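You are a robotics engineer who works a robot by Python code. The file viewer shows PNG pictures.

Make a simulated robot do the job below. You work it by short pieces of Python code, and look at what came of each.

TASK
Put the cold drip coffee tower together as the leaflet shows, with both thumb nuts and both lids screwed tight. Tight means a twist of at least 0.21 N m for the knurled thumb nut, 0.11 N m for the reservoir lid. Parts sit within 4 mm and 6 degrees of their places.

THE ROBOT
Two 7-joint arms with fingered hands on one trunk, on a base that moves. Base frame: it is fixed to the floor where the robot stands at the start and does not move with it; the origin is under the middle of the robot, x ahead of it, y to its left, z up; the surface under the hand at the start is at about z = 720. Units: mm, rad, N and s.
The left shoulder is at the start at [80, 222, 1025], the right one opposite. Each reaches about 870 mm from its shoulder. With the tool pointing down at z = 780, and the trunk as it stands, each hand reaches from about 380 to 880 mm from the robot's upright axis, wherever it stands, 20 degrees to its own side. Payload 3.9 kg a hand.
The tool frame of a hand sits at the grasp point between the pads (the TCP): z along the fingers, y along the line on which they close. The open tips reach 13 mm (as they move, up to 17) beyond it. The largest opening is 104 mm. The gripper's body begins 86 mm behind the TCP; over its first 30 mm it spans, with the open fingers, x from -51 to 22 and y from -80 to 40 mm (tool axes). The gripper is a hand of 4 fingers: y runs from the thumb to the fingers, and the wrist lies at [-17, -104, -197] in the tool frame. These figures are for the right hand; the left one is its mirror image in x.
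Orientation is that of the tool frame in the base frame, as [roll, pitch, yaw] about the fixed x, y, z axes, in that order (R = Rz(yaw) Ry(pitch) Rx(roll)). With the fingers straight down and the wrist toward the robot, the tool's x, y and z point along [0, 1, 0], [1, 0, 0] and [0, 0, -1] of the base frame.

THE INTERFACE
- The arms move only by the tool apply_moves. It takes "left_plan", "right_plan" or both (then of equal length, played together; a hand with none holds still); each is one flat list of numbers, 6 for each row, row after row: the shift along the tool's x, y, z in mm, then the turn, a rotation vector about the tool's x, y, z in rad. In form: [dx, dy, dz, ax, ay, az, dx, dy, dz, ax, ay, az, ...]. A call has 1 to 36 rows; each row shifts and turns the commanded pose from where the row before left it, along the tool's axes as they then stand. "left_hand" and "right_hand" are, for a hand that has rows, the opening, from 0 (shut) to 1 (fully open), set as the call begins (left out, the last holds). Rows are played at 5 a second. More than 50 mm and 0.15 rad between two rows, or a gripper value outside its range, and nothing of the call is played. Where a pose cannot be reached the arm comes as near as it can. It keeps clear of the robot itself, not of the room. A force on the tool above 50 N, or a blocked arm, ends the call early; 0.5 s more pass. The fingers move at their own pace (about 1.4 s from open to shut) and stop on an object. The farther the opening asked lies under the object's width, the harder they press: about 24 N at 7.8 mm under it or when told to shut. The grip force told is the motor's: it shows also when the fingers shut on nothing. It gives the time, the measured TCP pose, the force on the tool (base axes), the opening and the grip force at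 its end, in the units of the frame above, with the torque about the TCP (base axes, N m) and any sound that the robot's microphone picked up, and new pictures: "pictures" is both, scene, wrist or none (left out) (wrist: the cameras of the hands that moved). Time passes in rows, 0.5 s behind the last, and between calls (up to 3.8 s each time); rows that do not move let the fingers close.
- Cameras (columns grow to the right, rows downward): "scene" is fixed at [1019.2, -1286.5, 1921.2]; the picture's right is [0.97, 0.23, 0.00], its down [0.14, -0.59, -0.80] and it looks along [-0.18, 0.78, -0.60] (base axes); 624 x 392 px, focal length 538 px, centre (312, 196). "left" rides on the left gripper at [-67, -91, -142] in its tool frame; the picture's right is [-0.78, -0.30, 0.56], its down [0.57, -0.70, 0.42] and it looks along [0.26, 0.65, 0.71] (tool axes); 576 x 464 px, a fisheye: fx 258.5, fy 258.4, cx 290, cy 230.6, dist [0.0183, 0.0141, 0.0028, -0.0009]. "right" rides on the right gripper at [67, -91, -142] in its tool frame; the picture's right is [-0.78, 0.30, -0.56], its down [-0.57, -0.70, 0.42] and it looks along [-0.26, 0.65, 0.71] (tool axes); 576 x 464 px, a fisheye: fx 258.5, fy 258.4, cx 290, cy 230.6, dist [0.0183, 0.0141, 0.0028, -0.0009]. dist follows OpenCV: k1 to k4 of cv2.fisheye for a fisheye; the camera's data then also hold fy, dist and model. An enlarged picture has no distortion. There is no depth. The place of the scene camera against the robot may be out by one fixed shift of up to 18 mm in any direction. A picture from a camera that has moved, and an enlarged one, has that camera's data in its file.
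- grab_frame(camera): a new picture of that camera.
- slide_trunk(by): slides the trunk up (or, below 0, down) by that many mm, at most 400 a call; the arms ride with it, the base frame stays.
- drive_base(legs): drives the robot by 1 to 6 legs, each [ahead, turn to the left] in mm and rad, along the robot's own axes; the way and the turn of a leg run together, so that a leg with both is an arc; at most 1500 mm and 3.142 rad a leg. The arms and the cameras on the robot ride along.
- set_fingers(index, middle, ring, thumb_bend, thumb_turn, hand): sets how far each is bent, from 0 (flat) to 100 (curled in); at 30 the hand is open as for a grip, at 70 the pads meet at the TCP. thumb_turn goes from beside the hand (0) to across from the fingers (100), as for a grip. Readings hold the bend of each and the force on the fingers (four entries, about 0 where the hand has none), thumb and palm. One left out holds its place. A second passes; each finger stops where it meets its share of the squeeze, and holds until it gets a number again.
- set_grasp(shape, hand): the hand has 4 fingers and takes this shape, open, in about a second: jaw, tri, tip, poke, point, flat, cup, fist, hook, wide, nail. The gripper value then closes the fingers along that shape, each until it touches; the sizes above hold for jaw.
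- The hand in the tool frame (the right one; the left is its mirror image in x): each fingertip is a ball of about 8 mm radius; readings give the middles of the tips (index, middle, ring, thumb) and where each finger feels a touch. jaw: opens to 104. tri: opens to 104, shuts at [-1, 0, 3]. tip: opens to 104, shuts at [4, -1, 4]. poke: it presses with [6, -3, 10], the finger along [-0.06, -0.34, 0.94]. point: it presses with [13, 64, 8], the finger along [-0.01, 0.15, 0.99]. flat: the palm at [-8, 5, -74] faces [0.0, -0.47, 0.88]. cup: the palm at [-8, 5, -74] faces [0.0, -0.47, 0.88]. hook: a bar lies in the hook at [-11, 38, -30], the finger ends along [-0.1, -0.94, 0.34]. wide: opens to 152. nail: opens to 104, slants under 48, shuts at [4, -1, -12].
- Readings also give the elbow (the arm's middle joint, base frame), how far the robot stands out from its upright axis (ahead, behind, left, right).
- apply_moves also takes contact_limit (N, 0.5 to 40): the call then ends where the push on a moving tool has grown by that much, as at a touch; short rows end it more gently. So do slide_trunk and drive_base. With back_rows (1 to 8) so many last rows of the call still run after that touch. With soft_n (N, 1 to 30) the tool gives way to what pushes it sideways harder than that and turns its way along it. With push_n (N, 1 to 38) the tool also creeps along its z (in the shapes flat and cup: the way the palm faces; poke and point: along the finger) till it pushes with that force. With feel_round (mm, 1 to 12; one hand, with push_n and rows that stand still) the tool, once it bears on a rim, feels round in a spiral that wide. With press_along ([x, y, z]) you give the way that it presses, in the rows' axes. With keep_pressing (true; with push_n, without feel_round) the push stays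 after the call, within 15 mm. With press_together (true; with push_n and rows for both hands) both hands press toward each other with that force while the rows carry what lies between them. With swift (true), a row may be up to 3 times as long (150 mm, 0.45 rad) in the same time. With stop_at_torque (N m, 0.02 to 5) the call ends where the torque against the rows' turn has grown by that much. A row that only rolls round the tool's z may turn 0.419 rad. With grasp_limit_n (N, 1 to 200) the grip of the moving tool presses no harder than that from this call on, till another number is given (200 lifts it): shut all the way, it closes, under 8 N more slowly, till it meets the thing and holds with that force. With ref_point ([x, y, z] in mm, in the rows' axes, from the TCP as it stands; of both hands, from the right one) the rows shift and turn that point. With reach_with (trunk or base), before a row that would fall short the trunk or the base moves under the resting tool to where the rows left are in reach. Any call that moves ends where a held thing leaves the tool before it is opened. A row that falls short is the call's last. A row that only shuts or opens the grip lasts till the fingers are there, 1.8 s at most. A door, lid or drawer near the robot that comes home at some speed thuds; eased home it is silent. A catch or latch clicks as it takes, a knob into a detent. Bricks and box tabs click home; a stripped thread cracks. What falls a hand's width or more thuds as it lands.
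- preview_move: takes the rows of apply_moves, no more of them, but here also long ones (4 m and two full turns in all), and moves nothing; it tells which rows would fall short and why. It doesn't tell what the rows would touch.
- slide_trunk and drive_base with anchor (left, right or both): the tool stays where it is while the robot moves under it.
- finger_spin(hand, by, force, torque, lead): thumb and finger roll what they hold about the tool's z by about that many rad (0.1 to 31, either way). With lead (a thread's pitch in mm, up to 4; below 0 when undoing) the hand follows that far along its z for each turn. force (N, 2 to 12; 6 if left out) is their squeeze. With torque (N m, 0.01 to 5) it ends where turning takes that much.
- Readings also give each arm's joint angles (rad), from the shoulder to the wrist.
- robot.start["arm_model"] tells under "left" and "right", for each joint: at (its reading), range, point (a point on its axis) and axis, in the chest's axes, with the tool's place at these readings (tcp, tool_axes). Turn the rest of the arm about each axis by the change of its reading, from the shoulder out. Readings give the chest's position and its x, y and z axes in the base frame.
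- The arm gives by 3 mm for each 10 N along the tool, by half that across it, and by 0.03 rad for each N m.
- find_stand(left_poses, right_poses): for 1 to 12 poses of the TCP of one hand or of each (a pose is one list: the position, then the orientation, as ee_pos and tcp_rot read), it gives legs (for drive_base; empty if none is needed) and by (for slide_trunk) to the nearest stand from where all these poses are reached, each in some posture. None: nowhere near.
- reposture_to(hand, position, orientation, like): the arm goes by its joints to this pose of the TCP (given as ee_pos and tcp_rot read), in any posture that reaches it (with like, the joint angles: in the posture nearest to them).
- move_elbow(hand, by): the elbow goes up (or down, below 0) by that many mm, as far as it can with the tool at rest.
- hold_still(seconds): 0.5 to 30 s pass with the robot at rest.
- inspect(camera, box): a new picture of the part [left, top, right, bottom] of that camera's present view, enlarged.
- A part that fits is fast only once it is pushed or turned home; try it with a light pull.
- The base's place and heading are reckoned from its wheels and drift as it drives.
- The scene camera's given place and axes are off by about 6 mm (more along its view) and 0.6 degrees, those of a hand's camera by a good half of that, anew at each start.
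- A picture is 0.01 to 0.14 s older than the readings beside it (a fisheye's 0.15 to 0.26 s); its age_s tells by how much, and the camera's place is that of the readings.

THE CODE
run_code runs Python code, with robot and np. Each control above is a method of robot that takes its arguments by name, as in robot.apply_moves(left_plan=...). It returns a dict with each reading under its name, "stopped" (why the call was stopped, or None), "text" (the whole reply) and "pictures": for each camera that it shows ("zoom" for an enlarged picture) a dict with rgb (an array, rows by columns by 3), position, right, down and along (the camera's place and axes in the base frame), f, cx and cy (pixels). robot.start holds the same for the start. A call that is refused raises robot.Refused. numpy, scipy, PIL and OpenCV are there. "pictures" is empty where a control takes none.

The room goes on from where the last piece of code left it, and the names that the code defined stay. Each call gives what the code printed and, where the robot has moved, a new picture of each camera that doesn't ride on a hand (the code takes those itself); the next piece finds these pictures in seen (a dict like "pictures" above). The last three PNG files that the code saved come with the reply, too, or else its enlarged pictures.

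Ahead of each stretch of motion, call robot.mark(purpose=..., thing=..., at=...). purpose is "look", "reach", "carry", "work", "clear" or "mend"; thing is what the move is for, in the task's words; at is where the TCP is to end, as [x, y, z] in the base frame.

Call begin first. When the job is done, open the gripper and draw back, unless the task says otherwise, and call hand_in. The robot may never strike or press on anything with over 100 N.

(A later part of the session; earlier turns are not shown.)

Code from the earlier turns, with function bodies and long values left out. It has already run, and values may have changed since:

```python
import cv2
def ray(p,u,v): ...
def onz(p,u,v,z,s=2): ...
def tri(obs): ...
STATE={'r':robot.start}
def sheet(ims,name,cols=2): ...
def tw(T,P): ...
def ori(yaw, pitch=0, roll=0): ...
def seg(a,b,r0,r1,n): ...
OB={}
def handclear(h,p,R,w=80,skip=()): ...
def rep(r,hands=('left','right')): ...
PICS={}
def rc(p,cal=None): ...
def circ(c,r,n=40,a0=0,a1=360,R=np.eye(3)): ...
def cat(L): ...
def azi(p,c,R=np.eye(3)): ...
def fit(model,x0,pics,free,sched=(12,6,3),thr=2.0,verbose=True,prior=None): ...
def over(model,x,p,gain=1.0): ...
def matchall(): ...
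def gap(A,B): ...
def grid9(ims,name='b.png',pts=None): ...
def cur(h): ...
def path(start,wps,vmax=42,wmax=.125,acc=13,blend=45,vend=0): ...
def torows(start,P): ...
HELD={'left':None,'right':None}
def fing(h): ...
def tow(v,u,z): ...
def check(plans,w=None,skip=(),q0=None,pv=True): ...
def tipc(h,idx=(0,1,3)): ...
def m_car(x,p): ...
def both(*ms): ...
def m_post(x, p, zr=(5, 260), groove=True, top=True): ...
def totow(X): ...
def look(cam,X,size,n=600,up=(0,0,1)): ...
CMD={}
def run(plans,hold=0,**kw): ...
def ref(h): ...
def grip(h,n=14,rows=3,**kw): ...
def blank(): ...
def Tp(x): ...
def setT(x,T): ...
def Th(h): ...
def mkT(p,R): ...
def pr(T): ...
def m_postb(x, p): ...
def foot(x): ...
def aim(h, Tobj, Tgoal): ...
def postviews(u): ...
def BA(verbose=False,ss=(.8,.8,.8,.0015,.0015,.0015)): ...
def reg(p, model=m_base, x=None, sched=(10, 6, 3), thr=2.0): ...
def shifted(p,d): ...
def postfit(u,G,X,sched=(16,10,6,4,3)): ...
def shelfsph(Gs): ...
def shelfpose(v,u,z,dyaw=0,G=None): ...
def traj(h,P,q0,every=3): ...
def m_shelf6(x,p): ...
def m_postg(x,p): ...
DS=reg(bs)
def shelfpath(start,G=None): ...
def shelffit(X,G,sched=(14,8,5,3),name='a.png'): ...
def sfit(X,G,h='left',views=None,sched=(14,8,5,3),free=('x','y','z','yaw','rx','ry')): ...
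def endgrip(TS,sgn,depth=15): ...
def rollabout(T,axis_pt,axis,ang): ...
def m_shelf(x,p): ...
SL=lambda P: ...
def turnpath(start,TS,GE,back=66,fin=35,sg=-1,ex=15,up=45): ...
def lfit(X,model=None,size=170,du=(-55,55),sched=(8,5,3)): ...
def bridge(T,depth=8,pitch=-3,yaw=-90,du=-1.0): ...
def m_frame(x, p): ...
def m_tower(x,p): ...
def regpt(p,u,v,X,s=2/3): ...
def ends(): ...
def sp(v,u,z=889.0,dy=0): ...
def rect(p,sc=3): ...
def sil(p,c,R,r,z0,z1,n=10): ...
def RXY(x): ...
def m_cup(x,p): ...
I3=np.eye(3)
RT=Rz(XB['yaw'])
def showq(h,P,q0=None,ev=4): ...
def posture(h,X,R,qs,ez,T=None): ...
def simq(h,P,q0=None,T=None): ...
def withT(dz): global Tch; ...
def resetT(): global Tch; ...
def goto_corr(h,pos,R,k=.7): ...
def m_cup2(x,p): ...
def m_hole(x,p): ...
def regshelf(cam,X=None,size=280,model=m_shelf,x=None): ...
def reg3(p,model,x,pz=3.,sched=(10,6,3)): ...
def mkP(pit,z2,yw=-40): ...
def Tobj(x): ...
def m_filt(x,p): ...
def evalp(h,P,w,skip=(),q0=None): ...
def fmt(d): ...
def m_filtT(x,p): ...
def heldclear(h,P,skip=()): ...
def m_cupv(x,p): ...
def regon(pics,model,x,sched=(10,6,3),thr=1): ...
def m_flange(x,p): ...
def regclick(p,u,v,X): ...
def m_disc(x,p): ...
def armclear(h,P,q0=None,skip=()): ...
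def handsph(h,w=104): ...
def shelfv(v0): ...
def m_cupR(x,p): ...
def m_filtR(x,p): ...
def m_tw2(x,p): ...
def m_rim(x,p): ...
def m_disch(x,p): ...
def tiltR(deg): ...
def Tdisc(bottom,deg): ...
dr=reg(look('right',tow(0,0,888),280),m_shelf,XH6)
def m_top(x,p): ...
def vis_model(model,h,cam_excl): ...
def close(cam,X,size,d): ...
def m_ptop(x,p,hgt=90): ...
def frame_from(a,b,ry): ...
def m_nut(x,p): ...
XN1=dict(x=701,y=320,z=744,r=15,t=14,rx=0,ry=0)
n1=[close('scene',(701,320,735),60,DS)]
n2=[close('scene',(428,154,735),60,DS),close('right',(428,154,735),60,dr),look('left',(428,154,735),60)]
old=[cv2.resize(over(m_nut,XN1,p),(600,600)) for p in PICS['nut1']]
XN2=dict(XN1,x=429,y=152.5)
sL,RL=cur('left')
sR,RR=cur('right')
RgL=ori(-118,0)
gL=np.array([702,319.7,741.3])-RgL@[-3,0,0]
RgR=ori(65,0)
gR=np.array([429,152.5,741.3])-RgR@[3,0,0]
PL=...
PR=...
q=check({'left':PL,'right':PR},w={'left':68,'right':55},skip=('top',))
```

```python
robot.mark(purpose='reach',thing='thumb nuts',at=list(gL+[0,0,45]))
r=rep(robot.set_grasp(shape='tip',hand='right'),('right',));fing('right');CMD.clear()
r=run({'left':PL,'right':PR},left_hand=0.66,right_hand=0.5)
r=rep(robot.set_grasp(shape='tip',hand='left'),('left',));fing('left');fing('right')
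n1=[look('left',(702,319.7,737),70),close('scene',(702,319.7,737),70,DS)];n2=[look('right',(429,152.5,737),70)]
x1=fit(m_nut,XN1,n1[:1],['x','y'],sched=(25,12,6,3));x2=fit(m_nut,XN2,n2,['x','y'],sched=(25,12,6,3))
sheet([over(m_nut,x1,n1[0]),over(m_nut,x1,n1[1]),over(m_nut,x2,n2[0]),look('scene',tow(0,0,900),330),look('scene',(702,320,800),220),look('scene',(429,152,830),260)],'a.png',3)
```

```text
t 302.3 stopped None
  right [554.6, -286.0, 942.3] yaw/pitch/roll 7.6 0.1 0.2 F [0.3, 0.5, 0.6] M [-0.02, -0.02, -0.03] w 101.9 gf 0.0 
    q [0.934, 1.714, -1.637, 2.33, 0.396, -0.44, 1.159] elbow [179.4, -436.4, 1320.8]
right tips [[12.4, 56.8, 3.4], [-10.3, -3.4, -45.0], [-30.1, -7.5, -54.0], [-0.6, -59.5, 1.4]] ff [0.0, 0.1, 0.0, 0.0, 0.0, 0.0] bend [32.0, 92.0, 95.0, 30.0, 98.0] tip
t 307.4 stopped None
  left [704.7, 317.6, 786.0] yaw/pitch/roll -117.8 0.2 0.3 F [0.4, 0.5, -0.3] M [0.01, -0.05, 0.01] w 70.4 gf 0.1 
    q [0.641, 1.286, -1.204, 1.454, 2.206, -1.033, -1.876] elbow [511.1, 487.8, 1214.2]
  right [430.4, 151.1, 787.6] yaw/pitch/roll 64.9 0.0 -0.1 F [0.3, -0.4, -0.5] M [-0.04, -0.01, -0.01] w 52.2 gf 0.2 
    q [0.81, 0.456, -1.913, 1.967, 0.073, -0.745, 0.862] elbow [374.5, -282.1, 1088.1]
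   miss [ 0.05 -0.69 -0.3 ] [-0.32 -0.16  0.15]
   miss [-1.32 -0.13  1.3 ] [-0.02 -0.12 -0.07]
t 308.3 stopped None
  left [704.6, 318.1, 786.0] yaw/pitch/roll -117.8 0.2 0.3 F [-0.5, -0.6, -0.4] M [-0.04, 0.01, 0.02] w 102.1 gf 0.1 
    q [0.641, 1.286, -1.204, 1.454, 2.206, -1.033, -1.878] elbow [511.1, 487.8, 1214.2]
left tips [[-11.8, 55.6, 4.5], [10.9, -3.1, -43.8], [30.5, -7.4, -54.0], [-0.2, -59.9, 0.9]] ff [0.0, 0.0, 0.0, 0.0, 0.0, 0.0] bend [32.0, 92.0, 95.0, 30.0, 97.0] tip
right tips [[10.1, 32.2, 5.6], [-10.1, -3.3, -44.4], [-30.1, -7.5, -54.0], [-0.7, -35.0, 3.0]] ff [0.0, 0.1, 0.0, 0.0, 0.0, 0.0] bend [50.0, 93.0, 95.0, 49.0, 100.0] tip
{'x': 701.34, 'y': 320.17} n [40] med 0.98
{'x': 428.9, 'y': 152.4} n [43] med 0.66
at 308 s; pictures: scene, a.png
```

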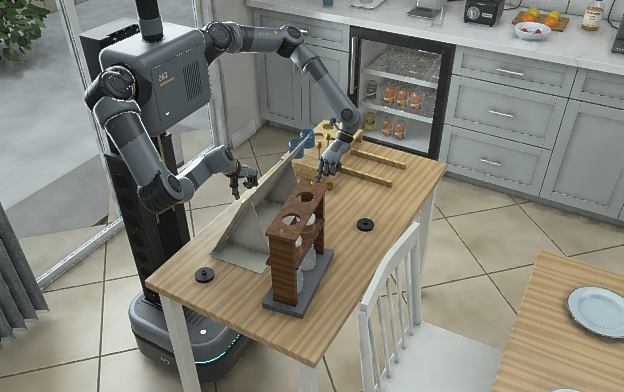

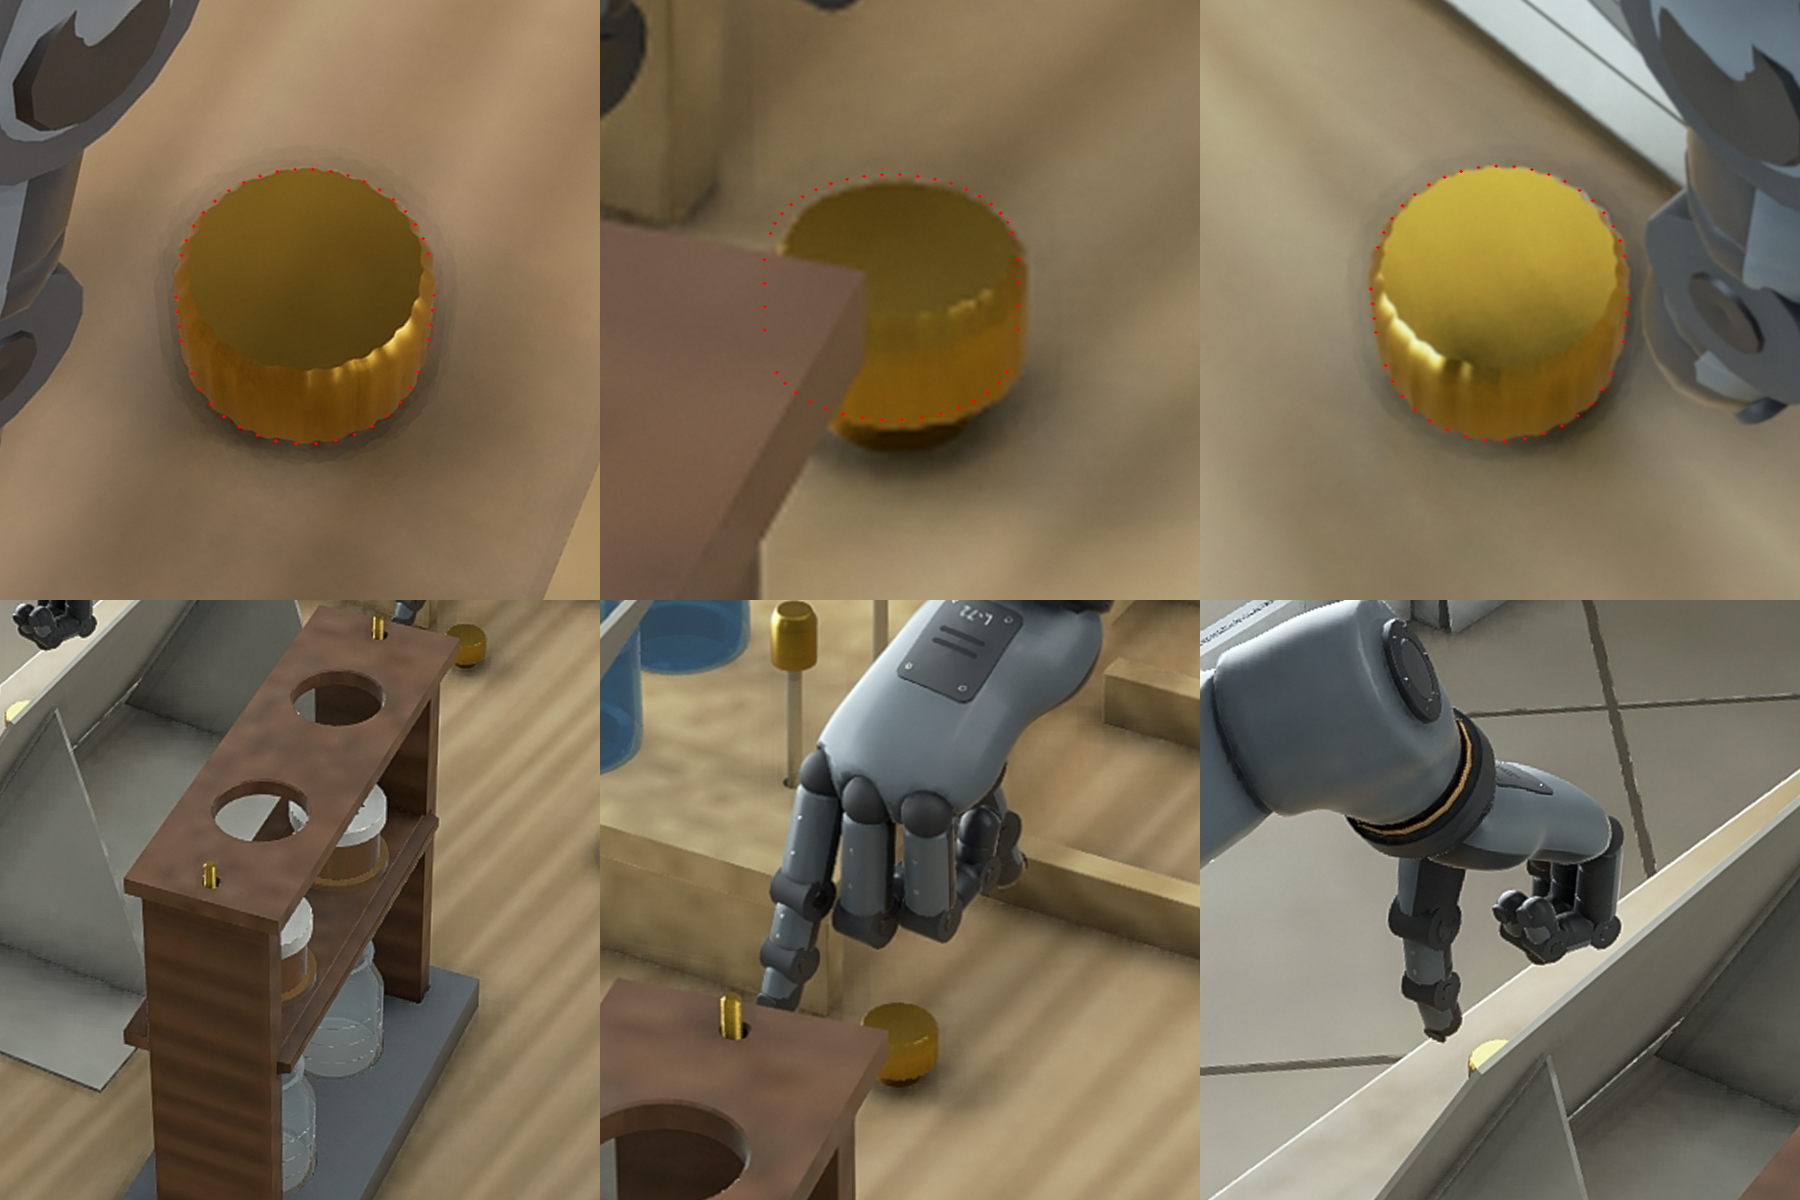

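```python
gL=np.array([701.5,320.0,741.0])-RgL@[-4.5,-1,0];gR=np.array([428.9,152.4,741.0])-RgR@[4.5,-1,0]
pl_,Rl_=goto_corr('left',gL,RgL);pr2,Rr_=goto_corr('right',gR,RgR)
PL=path(ref('left'),[(pl_+[0,0,22],Rl_,15),(pl_,Rl_)],vmax=14,acc=7);PR=path(ref('right'),[(pr2+[0,0,22],Rr_,15),(pr2,Rr_)],vmax=14,acc=7)
robot.mark(purpose='reach',thing='thumb nuts',at=list(gL))
r=run({'left':PL,'right':PR},hold=1,left_hand=0.45,right_hand=0.45);print(gL,gR);fing('left');fing('right')
n1=look('left',(702,319.7,737),80);n2=look('right',(429,152.5,737),80)
y1=fit(vis_model(m_nut,['left'],-3),x1,[n1],['x','y'],sched=(20,10,5,3));y2=fit(vis_model(m_nut,['right'],-3),x2,[n2],['x','y'],sched=(20,10,5,3))
print(tw(np.linalg.inv(Th('left')),[y1['x'],y1['y'],737]),tw(np.linalg.inv(Th('right')),[y2['x'],y2['y'],737]))
sheet([over(m_nut,y1,n1),over(m_nut,y2,n2)],'a.png',2)
```

```text
t 310.1 stopped None
  left [704.0, 317.1, 741.4] yaw/pitch/roll -117.8 -0.2 0.0 F [0.2, -0.1, -0.7] M [0.01, 0.05, -0.04] w 46.1 gf 0.0 
    q [0.607, 1.152, -1.199, 1.292, 2.171, -1.035, -1.936] elbow [523.7, 468.8, 1180.4]
  right [435.8, 150.7, 740.1] yaw/pitch/roll 64.9 0.0 -0.1 F [0.3, 0.5, -0.4] M [-0.01, -0.01, 0.02] w 47.1 gf 0.0 
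    q [0.728, 0.41, -1.916, 1.796, 0.021, -0.642, 0.846] elbow [362.3, -271.5, 1068.8]
   miss [-1.04 -0.04  0.19] [-0.04 -0.21  0.26]
   miss [ 1.48 -0.87  0.01] [-0.03 -0.2  -0.12]
[705. 317. 741.] [433.4 151.4 741. ]
left tips [[-9.4, 29.9, 5.3], [10.6, -3.4, -46.3], [30.5, -7.4, -54.0], [-0.5, -32.9, 3.2]] ff [0.1, 0.0, 0.0, 0.1, 0.0, 0.1] bend [52.0, 93.0, 95.0, 52.0, 100.0] tip
right tips [[9.4, 29.7, 4.3], [-10.1, -3.3, -44.4], [-30.1, -7.5, -54.0], [-0.5, -32.0, 3.5]] ff [0.1, 0.1, 0.0, 0.0, 0.1, 0.1] bend [52.0, 93.0, 95.0, 52.0, 100.0] tip
{'x': 701.83, 'y': 319.94} n [41] med 0.99
{'x': 430.18, 'y': 150.42} n [41] med 0.8
[[-3.25 -1.48  4.41]] [[ 4.98 -2.64  3.09]]
at 310 s; pictures: scene, a.png
```

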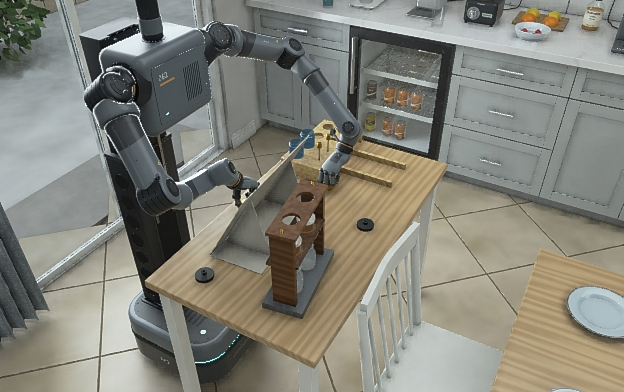

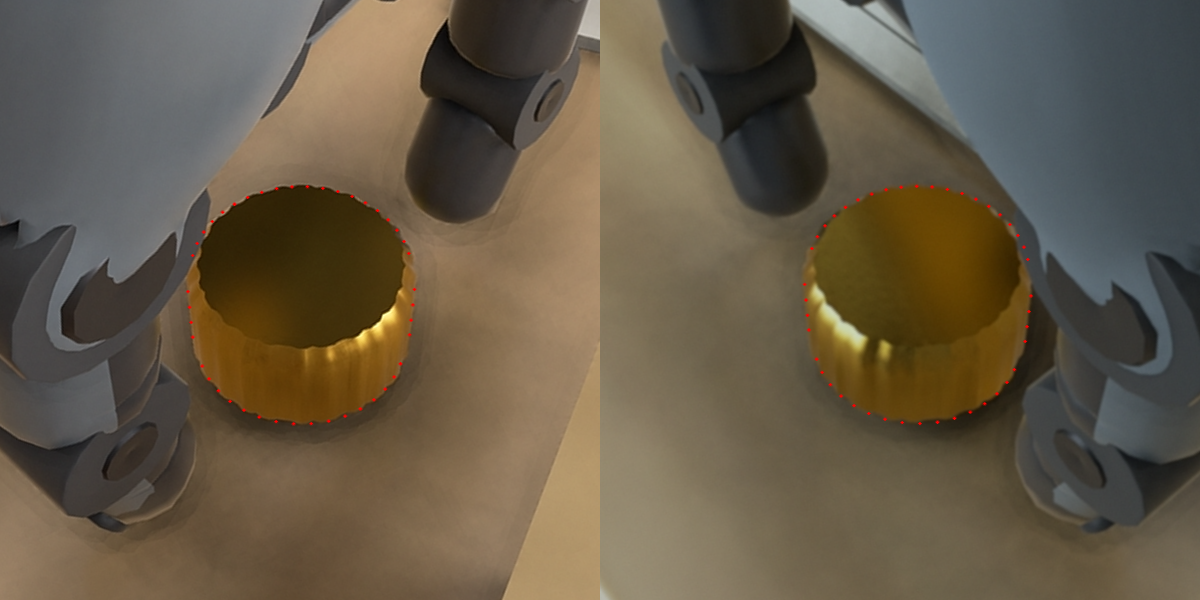

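```python
r=run({'left':[ref('left')]*4,'right':[ref('right')]*4},left_hand=0.0,right_hand=0.0,grasp_limit_n=12);fing('left');fing('right')
n1=look('left',(702,319.7,737),80);n2=look('right',(429,152.5,737),80)
sheet([over(m_nut,y1,n1),over(m_nut,y2,n2)],'a.png',2)
OB.pop('nut1');OB.pop('nut2');HELD['left']=[[-4.5,-1,5,16],[-4.5,-1,13,9]];HELD['right']=[[4.5,-1,5,16],[4.5,-1,13,9]]
sL,RL=ref('left');sR,RR=ref('right');sLt=tow(0.1,113.7,1015);sRt=tow(0.6,-114.6,1015)
for yl in(-30,-60):
    RpL=ori(yl,0);tpL=sLt+[0,0,20.3+10]-RpL@[-4.5,-1,0]
    PL=path((sL,RL),[(sL+[0,0,60],None,40),((760,280,900),ori(-110,0),80),((770,80,1050),ori(yl*.6-45,0),90),(tpL+[5,15,12],RpL,15),(tpL,RpL)],acc=9,vmax=38)
    print(yl,fmt(evalp('left',PL,25)),armclear('left',PL),heldclear('left',PL))
for yr in(10,40):
    RpR=ori(yr,0);tpR=sRt+[0,0,20.3+10]-RpR@[4.5,-1,0]
    PR=path((sR,RR),[(sR+[0,0,45],None,25),((385,100,805),ori(55,0),40),((345,-100,820),ori(15,0),70),((445,-245,865),ori(0,0),90),((580,-275,1045),ori(5+yr*.3,0),70),(tpR+[-15,0,10],RpR,15),(tpR,RpR)],acc=9,vmax=38)
    print(yr,len(PR),fmt(evalp('right',PR,25)),armclear('right',PR),heldclear('right',PR))
```

```text
t 312.4 stopped None
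  left [704.0, 317.2, 741.3] yaw/pitch/roll -117.8 -0.2 0.0 F [0.0, -0.4, 0.5] M [0.0, 0.0, -0.02] w 22.7 gf 12.2 
    q [0.607, 1.152, -1.199, 1.292, 2.171, -1.033, -1.936] elbow [523.7, 468.8, 1180.4]
  right [435.6, 150.8, 740.2] yaw/pitch/roll 64.9 0.0 -0.1 F [-0.7, -0.8, -0.2] M [0.01, -0.01, 0.01] w 25.8 gf 5.6 
    q [0.726, 0.41, -1.916, 1.796, 0.021, -0.642, 0.846] elbow [362.3, -271.5, 1068.8]
   miss [-1.04  0.06  0.09] [-0.04 -0.21  0.26]
   miss [ 1.28 -0.77  0.11] [-0.03 -0.2  -0.12]
   {'left_mean force': [-0.01, -0.01, 0.14], 'left_touch': [[-6.5, 12.0, 4.3], None, None, [0.2, -15.8, 2.9]], 'right_mean force': [-0.09, -0.08, -0.01], 'right_touch': [[7.0, 12.3, 3.5], None, None, [3.0, -18.0, 2.2]]}
left tips [[-8.5, 16.5, 4.0], [10.5, -3.7, -56.1], [29.8, -6.7, -63.0], [1.2, -22.2, 2.7]] ff [10.7, 0.0, 0.0, 0.1, 10.8, 0.1] bend [63.0, 100.0, 100.0, 60.0, 100.0] tip
right tips [[7.7, 18.9, 3.4], [-11.1, -2.3, -55.2], [-29.8, -5.9, -63.7], [0.5, -23.6, 1.8]] ff [4.2, 0.0, 0.0, 0.0, 4.6, 0.0] bend [61.0, 100.0, 100.0, 60.0, 100.0] tip
-30 J4 2.18 J6 0.67 dq 0.33 lim 0.33 cl 26 em 0.0007 q [ 1.24  0.98 -1.35  2.12  0.77 -1.2   1.34] el [ 606.  371. 1265.] (105, 'n1') 10
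-60 J4 2.1 J6 0.75 dq 0.29 lim 0.42 cl 26 em 0.0006 q [ 1.27  1.07 -1.36  2.07  1.07 -0.84  0.7 ] el [ 600.  390. 1284.] (105, 'n1') 10
10 27 J4 2.48 J6 0.53 dq 0.25 lim 0.03 cl 2 em 0.062 q [ 1.23  1.43 -1.41  2.07  1.17 -0.71  0.65] el [ 272. -430. 1319.] (81, 'gus0') 10
40 27 J4 2.48 J6 0.47 dq 0.32 lim 0.03 cl 2 em 0.0342 q [ 1.31  1.37 -1.39  1.87  1.87 -0.73 -0.35] el [ 292. -424. 1325.] (81, 'gus0') 10
at 312 s; pictures: scene, a.png
```

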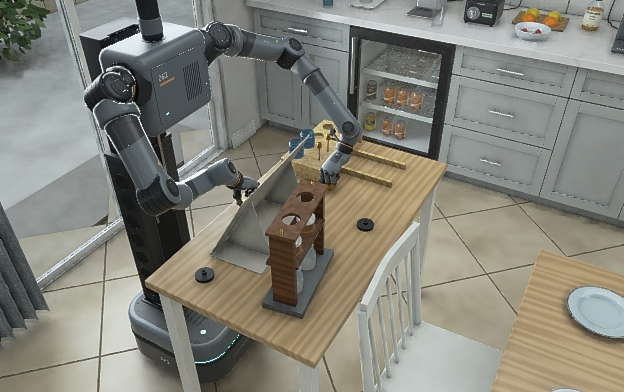

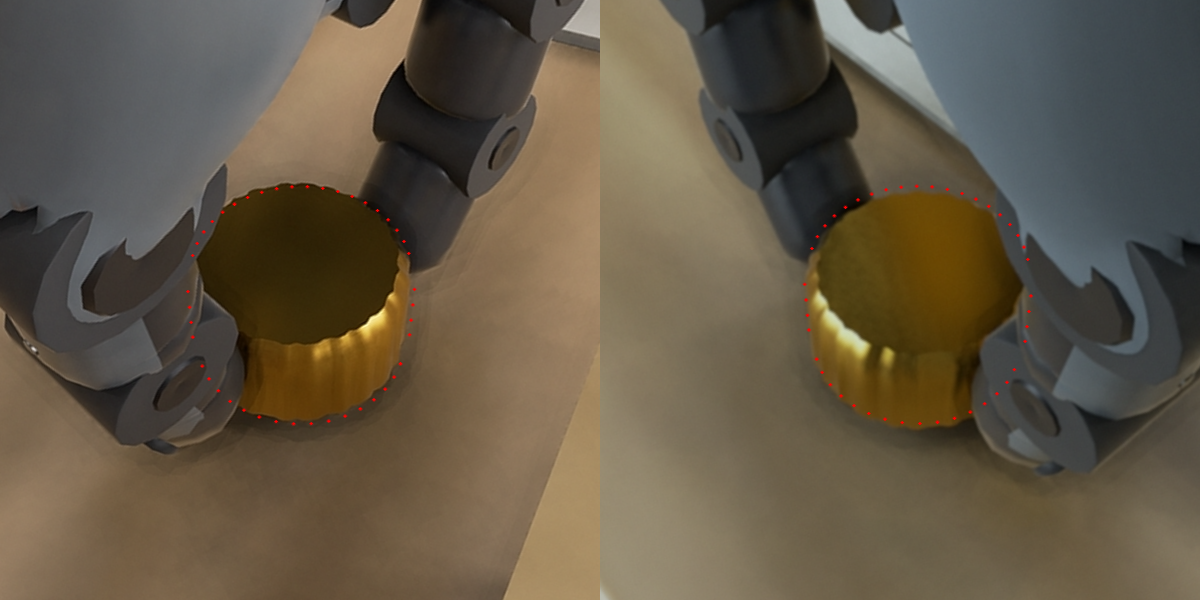

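```python
RpL=ori(-40,0);tpL=sLt+[0,0,20.3+12]-RpL@[-3.6,-2,0]
PL=path((sL,RL),[(sL+[0,0,60],None,40),((765,280,900),ori(-110,0),80),((775,80,1055),ori(-70,0),90),(tpL+[5,15,12],RpL,15),(tpL,RpL)],acc=7,vmax=30)
for yr,m3,m4 in((15,(600,-335,920),(660,-345,1060)),(15,(620,-360,900),(680,-360,1060)),(5,(620,-360,900),(680,-360,1060))):
    RpR=ori(yr,0);tpR=sRt+[0,0,19.5+12]-RpR@[4.5,-2.5,0]
    PR=path((sR,RR),[(sR+[0,0,45],None,25),((385,100,805),ori(55,0),40),((345,-100,815),ori(15,0),70),((445,-245,845),ori(0,0),90),(m3,ori(0,0),70),(m4,ori(yr*.6,0),50),(tpR+[0,-15,10],RpR,15),(tpR,RpR)],acc=9,vmax=40)
    print(yr,len(PR),fmt(evalp('right',PR,25)),armclear('right',PR),heldclear('right',PR))
showq('right',PR,None,3)
```

```text
15 28 J4 2.36 J6 0.45 dq 0.25 lim 0.15 cl 2 em 0.001 q [ 1.46  1.44 -1.66  2.04  1.3  -0.59  0.54] el [ 280. -424. 1349.] (81, 'gus0') 11
15 29 J4 2.36 J6 0.38 dq 0.25 lim 0.15 cl 3 em 0.0006 q [ 1.59  1.43 -1.82  2.04  1.31 -0.54  0.56] el [ 285. -419. 1365.] (81, 'gus0') 11
5 29 J4 2.36 J6 0.39 dq 0.22 lim 0.15 cl 2 em 0.0009 q [ 1.52  1.44 -1.76  2.08  1.09 -0.63  0.88] el [ 282. -422. 1356.] (81, 'gus0') 11
     3 [429. 146. 784.] [ 0.78  0.47 -1.91  1.97  0.06 -0.75  0.86] [ 368. -286. 1085.]
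     6 [376.  57. 807.] [ 0.55  0.82 -1.91  2.24 -0.33 -0.9   1.08] [ 270. -361. 1093.]
     9 [356. -48. 812.] [ 0.33  1.19 -1.83  2.33 -0.64 -0.87  1.41] [ 179. -409. 1150.]
     12 [ 385. -158.  827.] [ 0.32  1.49 -1.69  2.36 -0.66 -0.74  1.72] [ 150. -432. 1230.]
     15 [ 459. -246.  849.] [ 0.48  1.62 -1.59  2.3  -0.38 -0.57  1.74] [ 159. -437. 1274.]
     18 [ 550. -314.  878.] [ 0.76  1.6  -1.61  2.14  0.09 -0.43  1.47] [ 192. -440. 1286.]
     21 [ 633. -359.  941.] [ 1.19  1.55 -1.77  2.03  0.71 -0.4   1.03] [ 234. -436. 1318.]
     24 [ 676. -353. 1045.] [ 1.52  1.57 -1.79  2.04  1.25 -0.56  0.66] [ 245. -428. 1361.]
     27 [ 696. -292. 1055.] [ 1.54  1.46 -1.76  2.07  1.15 -0.63  0.81] [ 275. -423. 1360.]
     29 [ 697. -278. 1046.] [ 1.52  1.44 -1.76  2.08  1.09 -0.63  0.88] [ 282. -422. 1356.]
at 312 s; pictures: none, as the robot has not moved
```

```python
def handsph(h,w=104):
    sh=STATE['r'][h+'_shape']
    S=seg((-17,-104,-197),(-17,-75,-158),50,38,3)+seg((-17,-62,-137),(-17,-60,-135),32,32,1)
    for x in (-32,-12,6): S+=seg((x*.6-6,-45,-112),(x,22,-76),19,14,5)
    g=w/2+8
    for x in (-35,-11,11):
        if (x==-35 and sh in('tri','tip')) or (x==-11 and sh=='tip'): S+=seg((x,26,-70),(x,32,-33),11,10,4)+seg((x,32,-33),(x+2,2,-30),10,10,3)+[[x+3,-6,-52,8]]
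        else: S+=seg((x,26,-70),(x,g*.5+28,-32),11,10,4)+seg((x,g*.5+28,-32),(x,g,3),10,8.5,4)
    S+=seg((3,-32,-90),(2,-g*.6-14,-42),16,12,4)+seg((2,-g*.6-14,-42),(0,-g,1),12,9,4)
    S+=[[70,-100,-152,22]]+seg((60,-95,-150),(5,-70,-138),8,8,3)
    S=np.array(S,float)
    if h=='left': S[:,0]*=-1
    return S
RpR=ori(15,0);tpR=sRt+[0,0,19.5+12]-RpR@[4.5,-2.5,0]
PR=path((sR,RR),[(sR+[0,0,45],None,25),((385,100,805),ori(55,0),40),((345,-100,815),ori(15,0),70),((445,-245,845),ori(0,0),90),((590,-335,920),ori(0,0),70),((645,-345,1065),ori(9,0),50),(tpR+[0,-15,10],RpR,15),(tpR,RpR)],acc=9,vmax=40)
q=check({'left':PL,'right':PR},w={'left':25,'right':25})
print([(i+1,handclear('right',p,R,25)) for i,(p,R) in enumerate(PR) if handclear('right',p,R,25)[0]<22])
```

```text
rows 28 {('left', 'hand'): (27, 'studL', 50, 'row 24'), ('left', 'arm'): (104, 'n1', 14, 'row 1'), ('left', 'held'): (12, 'studL', 1, 'row 24'), ('right', 'hand'): (17, 'sheet', 22, 'row 1'), ('right', 'arm'): (81, 'gus0', 13, 'row 1'), ('right', 'held'): (11, 'studR', 1, 'row 28')} between arms 158
   left end q [ 1.25  1.02 -1.36  2.11  0.84 -1.06  1.15] elbow [ 604.  380. 1274.] limit margin 0.36
   right end q [ 1.44  1.44 -1.64  2.04  1.3  -0.6   0.53] elbow [ 280. -424. 1347.] limit margin 0.15
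   every row is in reach
[(1, (17, 'sheet', 22))]
at 312 s; pictures: scene
```

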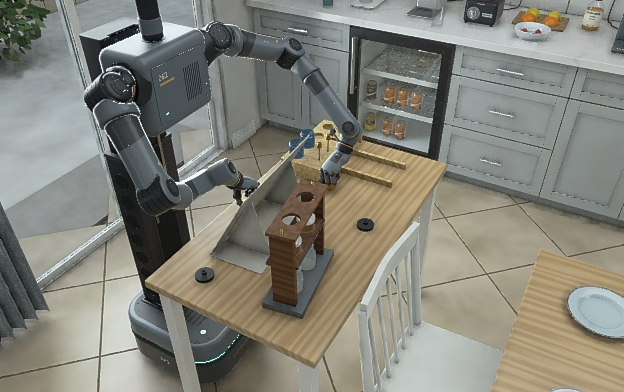

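```python
robot.mark(purpose='carry',thing='thumb nuts',at=list(tpL))
r=run({'left':[(sL+[0,0,z],RL) for z in(0,4,11,16)],'right':[(sR+[0,0,z],RR) for z in(0,4,11,16)]},left_hand=0.0,right_hand=0.0,grasp_limit_n=12);fing('left');fing('right')
n1=look('left',(702,319.7,753),80);n2=look('right',(429,152.5,753),80)
sheet([over(m_nut,dict(y1,z=760.7),n1),over(m_nut,dict(y2,z=760.7),n2)],'a.png',2)
```

```text
t 313.7 stopped None
  left [705.2, 316.0, 756.9] yaw/pitch/roll -117.8 -0.2 0.0 F [0.4, 0.0, -0.7] M [-0.07, -0.02, -0.01] w 22.8 gf 11.7 
    q [0.635, 1.201, -1.223, 1.346, 2.194, -1.028, -1.918] elbow [520.7, 474.1, 1192.1]
  right [435.2, 152.4, 755.8] yaw/pitch/roll 64.9 0.0 -0.1 F [-0.4, 0.2, -0.5] M [0.01, 0.0, 0.02] w 24.9 gf 10.8 
    q [0.75, 0.426, -1.913, 1.854, 0.042, -0.679, 0.843] elbow [363.2, -274.2, 1075.2]
   miss [ 0.16 -1.14 -0.31] [-0.04 -0.21  0.26]
   miss [ 0.88  0.83 -0.29] [-0.03 -0.2  -0.12]
   {'left_touch': [[-8.5, 11.6, 4.1], None, None, [-0.6, -15.7, 2.7]], 'right_touch': [[7.1, 13.3, 3.8], None, None, [1.8, -16.0, 2.7]]}
left tips [[-8.5, 16.5, 4.0], [11.8, -2.4, -57.3], [30.1, -4.1, -64.3], [-0.1, -21.9, 3.3]] ff [11.1, 0.0, 0.1, 0.0, 11.1, 0.0] bend [62.0, 100.0, 100.0, 60.0, 100.0] tip
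right tips [[8.1, 18.2, 3.5], [-11.3, -2.5, -57.5], [-29.4, -3.5, -64.1], [-0.8, -22.5, 2.6]] ff [7.2, 0.1, 0.1, 0.1, 7.1, 0.0] bend [62.0, 100.0, 100.0, 60.0, 100.0] tip
at 314 s; pictures: scene, a.png
```

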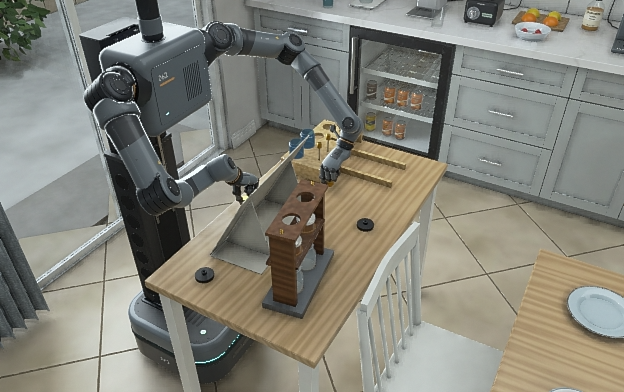

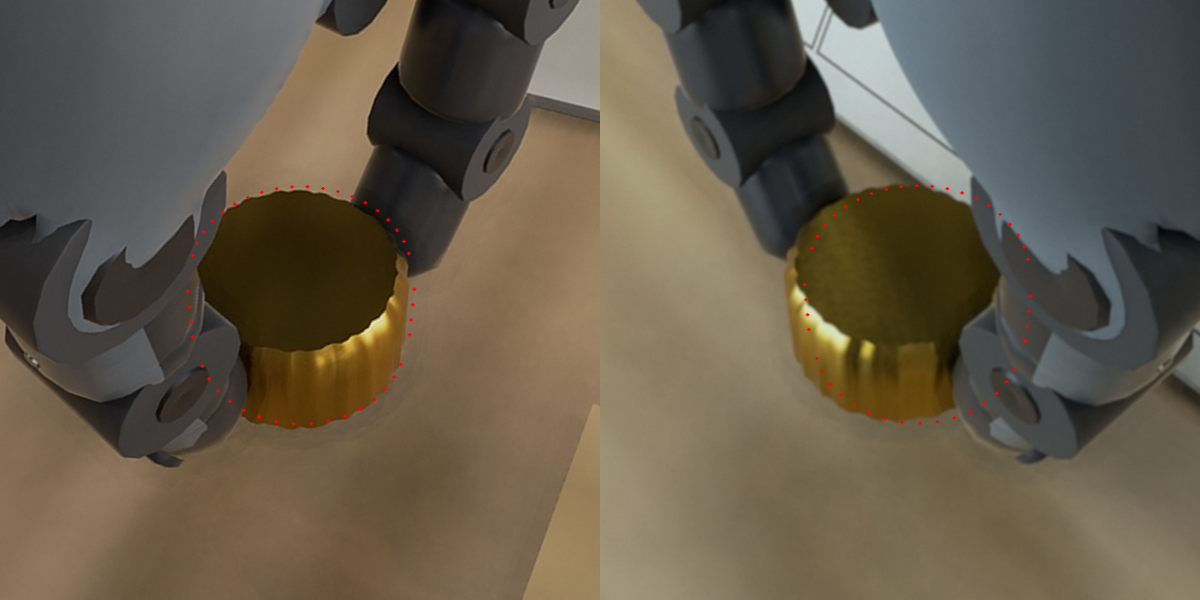

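```python
sL,RL=ref('left');sR,RR=ref('right')
PL=path((sL,RL),[(sL+[0,0,45],None,40),((765,280,900),ori(-110,0),80),((775,80,1055),ori(-70,0),90),(tpL+[5,15,12],RpL,15),(tpL,RpL)],acc=7,vmax=30)
PR=path((sR,RR),[(sR+[0,0,30],None,25),((388,100,805),ori(55,0),40),((350,-100,812),ori(15,0),70),((445,-245,845),ori(0,0),90),((590,-335,920),ori(0,0),70),((645,-345,1065),ori(9,0),50),(tpR+[0,-15,10],RpR,15),(tpR,RpR)],acc=9,vmax=40)
print(fmt(evalp('right',PR,25)))
r=run({'left':PL,'right':PR},hold=1);fing('left');fing('right')
cR=tw(Th('right'),[4,-2,-4])[0];cL=tw(Th('left'),[-4,-2,-3.5])[0]
XNR=dict(XN1,x=cR[0],y=cR[1],z=cR[2]);XNL=dict(XN1,x=cL[0],y=cL[1],z=cL[2])
def m_stud(x,p):
    c=np.array([x['x'],x['y'],x['z']]);return cat(sil(p,c,I3,3,-9,-2,6))
SR=dict(x=sRt[0],y=sRt[1],z=1015);SL=dict(x=sLt[0],y=sLt[1],z=1015)
pR=[close(cn,sRt+[0,0,15],90,d) for cn,d in(('right',np.zeros(3)),('left',np.zeros(3)),('scene',DS))];pLf=[close(cn,sLt+[0,0,15],90,d) for cn,d in(('left',np.zeros(3)),('right',np.zeros(3)),('scene',DS))]
sheet([over(both((m_nut,XNR),(m_stud,SR)),XNR,p) for p in pR]+[over(both((m_nut,XNL),(m_stud,SL)),XNL,p) for p in pLf],'a.png',3)
```

```text
J4 2.35 J6 0.44 dq 0.25 lim 0.16 cl 25 em 0.0009 q [ 1.43  1.44 -1.63  2.04  1.3  -0.61  0.53] el [ 279. -425. 1345.]
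t 319.6 stopped None
  left [728.3, -47.4, 1048.2] yaw/pitch/roll -39.9 0.4 0.3 F [-0.1, 0.0, -0.5] M [-0.01, 0.0, 0.01] w 22.8 gf 11.7 
    q [1.239, 1.016, -1.346, 2.117, 0.822, -1.079, 1.152] elbow [603.7, 383.2, 1270.5]
  right [697.0, -278.3, 1045.6] yaw/pitch/roll 15.1 0.3 0.1 F [0.2, -0.5, -0.3] M [-0.02, -0.01, -0.04] w 24.2 gf 12.3 
    q [1.431, 1.445, -1.623, 2.049, 1.299, -0.602, 0.524] elbow [279.8, -426.2, 1344.4]
   miss [ 0.33 -1.13  0.9 ] [-0.02 -0.55  0.13]
   miss [-0.31 -0.59 -0.9 ] [ 0.12 -0.24  0.14]
   {'left_touch': [[-7.5, 12.6, 4.3], None, None, [0.3, -15.8, 3.1]], 'right_touch': [[7.4, 13.2, 3.9], None, None, [2.3, -16.7, 2.9]]}
left tips [[-8.5, 16.5, 4.0], [11.8, -2.4, -57.3], [30.1, -4.1, -64.3], [1.3, -22.2, 2.6]] ff [11.0, 0.0, 0.0, 0.0, 11.0, 0.1] bend [62.0, 100.0, 100.0, 60.0, 100.0] tip
right tips [[8.1, 18.2, 3.5], [-11.3, -2.5, -57.5], [-29.7, -4.1, -65.2], [-0.8, -22.5, 2.6]] ff [10.5, 0.0, 0.1, 0.0, 10.6, 0.1] bend [62.0, 100.0, 100.0, 60.0, 100.0] tip
at 320 s; pictures: scene, a.png
```

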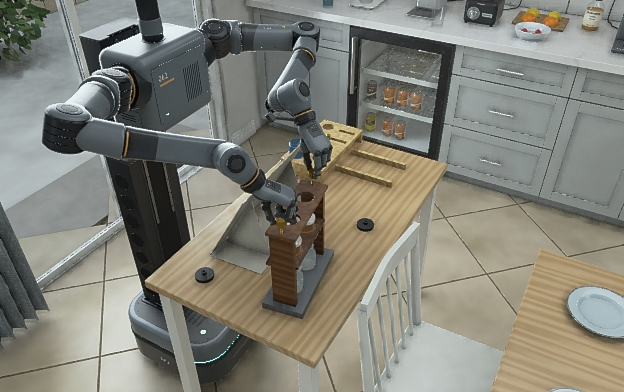

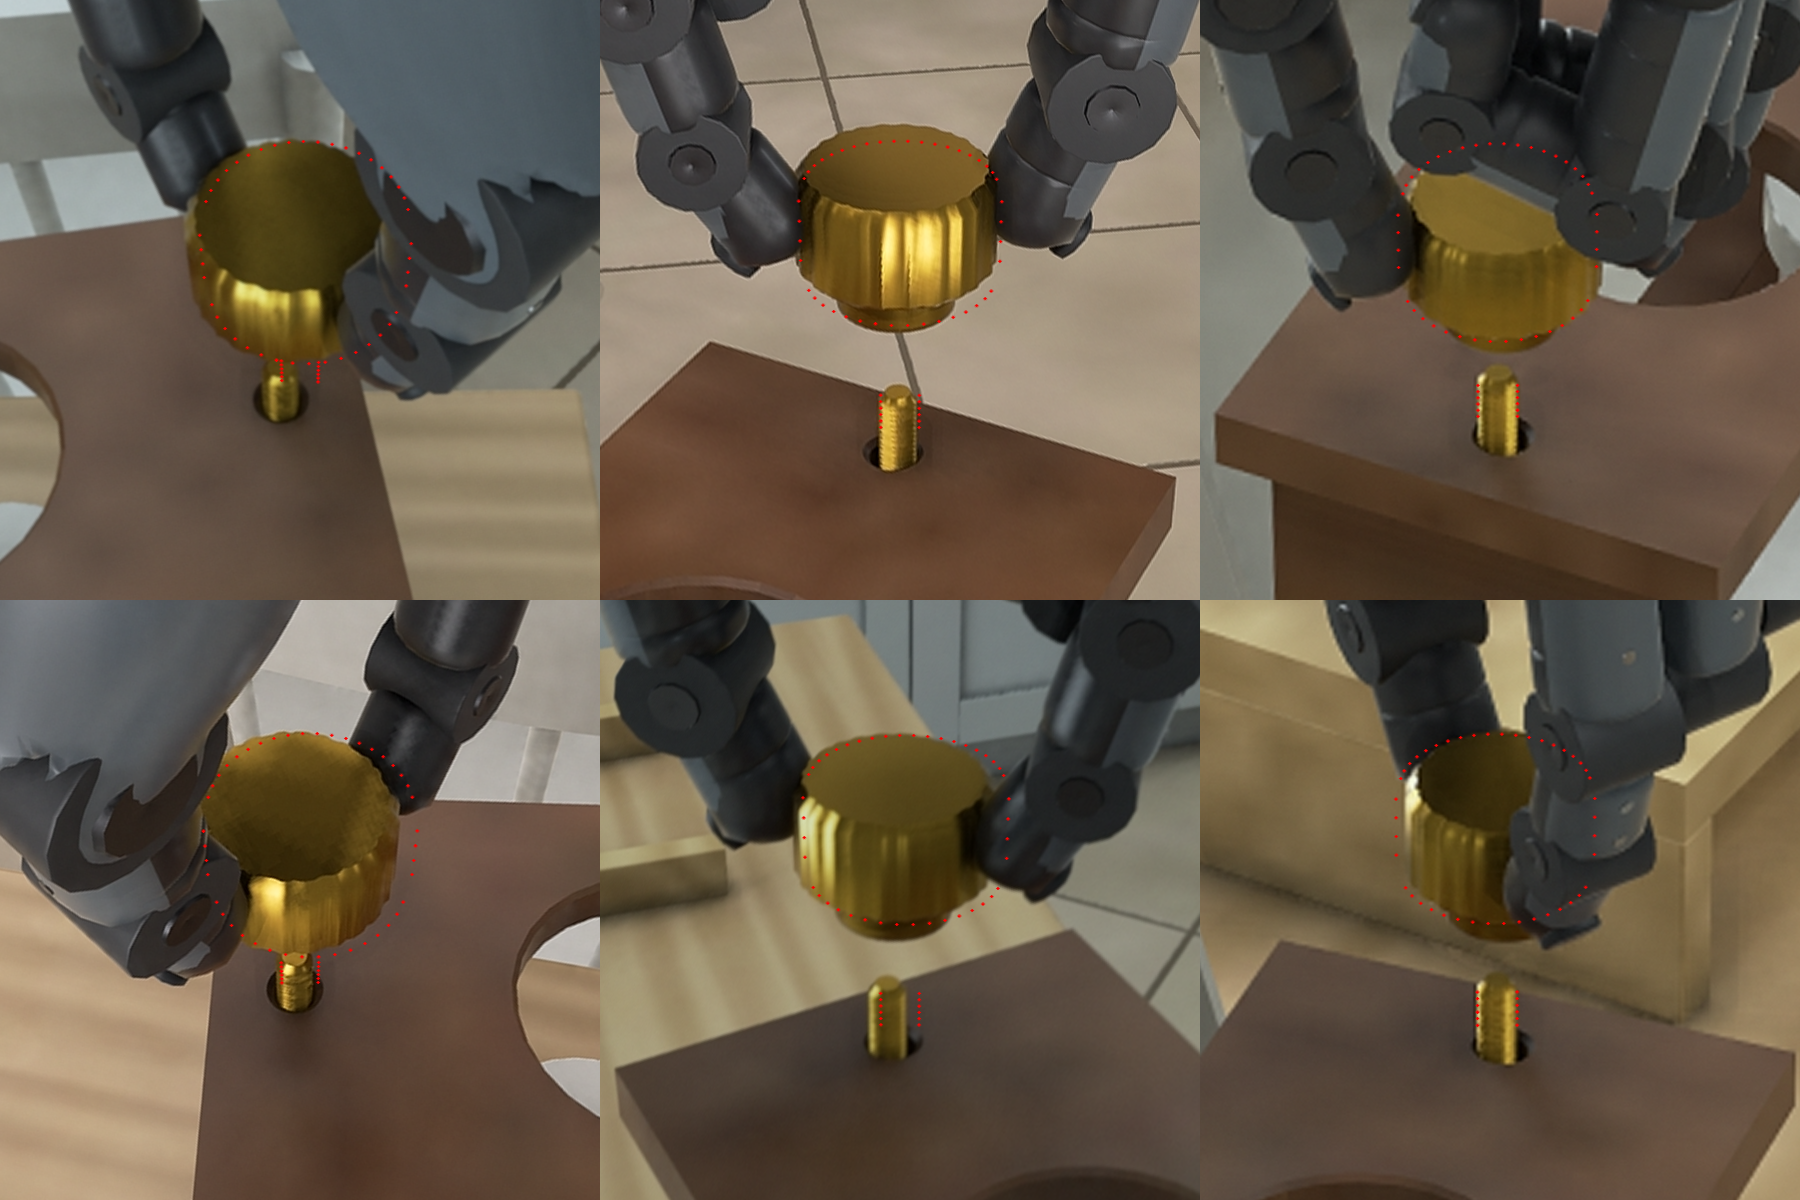

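```python
def regray(p,u,v,X):
    o,d=ray(rc(p) if 'P0' not in p else p,u,v) if False else (None,None)
    Y=onz(p,u,v,X[2],1);o=onz(p,u,v,X[2]+100,1);d=(Y-o)/np.linalg.norm(Y-o);e=np.array(X)-Y;e-=d*(e@d);return shifted(p,e)
def m_nut2(x,p):
    R=RXY(x);c=np.array([x['x'],x['y'],x['z']]);a=azi(p,c,R);el=np.degrees(np.arcsin((p['position']-c)[2]/np.linalg.norm(p['position']-c)))
    L=[circ(c,13.6,20,a+110,a+250,R=R),circ(c-R@[0,0,15.3],14.5,16,a-70,a+70,R=R),circ(c,13.4,12,a-60,a+60,R=R)]+sil(p,c,R,14.8,-13,-3,4)
    if el<42: L.append(circ(c-R@[0,0,23.5],8.8,10,a-50,a+50,R=R))
    return cat(L)
qR=[regray(pR[0],280,402,np.r_[sRt[:2],1003]),regray(pR[1],297,391,sRt),regray(pR[2],298,373,sRt)]
qL=[regray(pLf[0],295,358,sLt),regray(pLf[1],288,383,sLt),regray(pLf[2],296,377,sLt)]
t_,e_=tri([(qR[0],291,213,1),(qR[1],296,168,1)]);print(totow(t_),e_)
mn=vis_model(m_nut2,['left','right'],-4)
XNR=fit(mn,dict(XNR,x=t_[0],y=t_[1],z=t_[2]),qR,['x','y','z','rx','ry'],sched=(12,6,4,3));bR=tw(Tobj(XNR),[0,0,-23.5])[0];print('right boss - stud',bR-sRt,tw(np.linalg.inv(Th('right')),Tobj(XNR)[:3,3]))
t_,e_=tri([(qL[0],297,205,1),(qL[1],296,180,1)]);print(totow(t_),e_)
mn=vis_model(m_nut2,['left','right'],-4)
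XNL=fit(mn,dict(XNL,x=t_[0],y=t_[1],z=t_[2]),qL,['x','y','z','rx','ry'],sched=(12,6,4,3));bL=tw(Tobj(XNL),[0,0,-23.5])[0];print('left boss - stud',bL-sLt,tw(np.linalg.inv(Th('left')),Tobj(XNL)[:3,3]))
sheet([over(both((m_nut2,XNR),(m_stud,SR)),XNR,p) for p in qR]+[over(both((m_nut2,XNL),(m_stud,SL)),XNL,p) for p in qL],'a.png',3)
```

```text
[   1.65 -116.88 1052.44] [0.3, 0.3]
{'x': 694.67, 'y': -276.77, 'z': 1052.53, 'rx': 0.68, 'ry': -1.07} n [32, 53, 30] med 0.99
right boss - stud [ 1.38 -2.48 14.04] [[ 2.09 -1.82 -6.94]]
[   1.57  113.38 1051.22] [0.3, 0.3]
{'x': 726.49, 'y': -47.83, 'z': 1050.84, 'rx': 0.79, 'ry': 1.92} n [41, 41, 40] med 0.95
left boss - stud [ 1.59  0.24 12.35] [[-1.47 -1.09 -2.66]]
at 320 s; pictures: a.png
```

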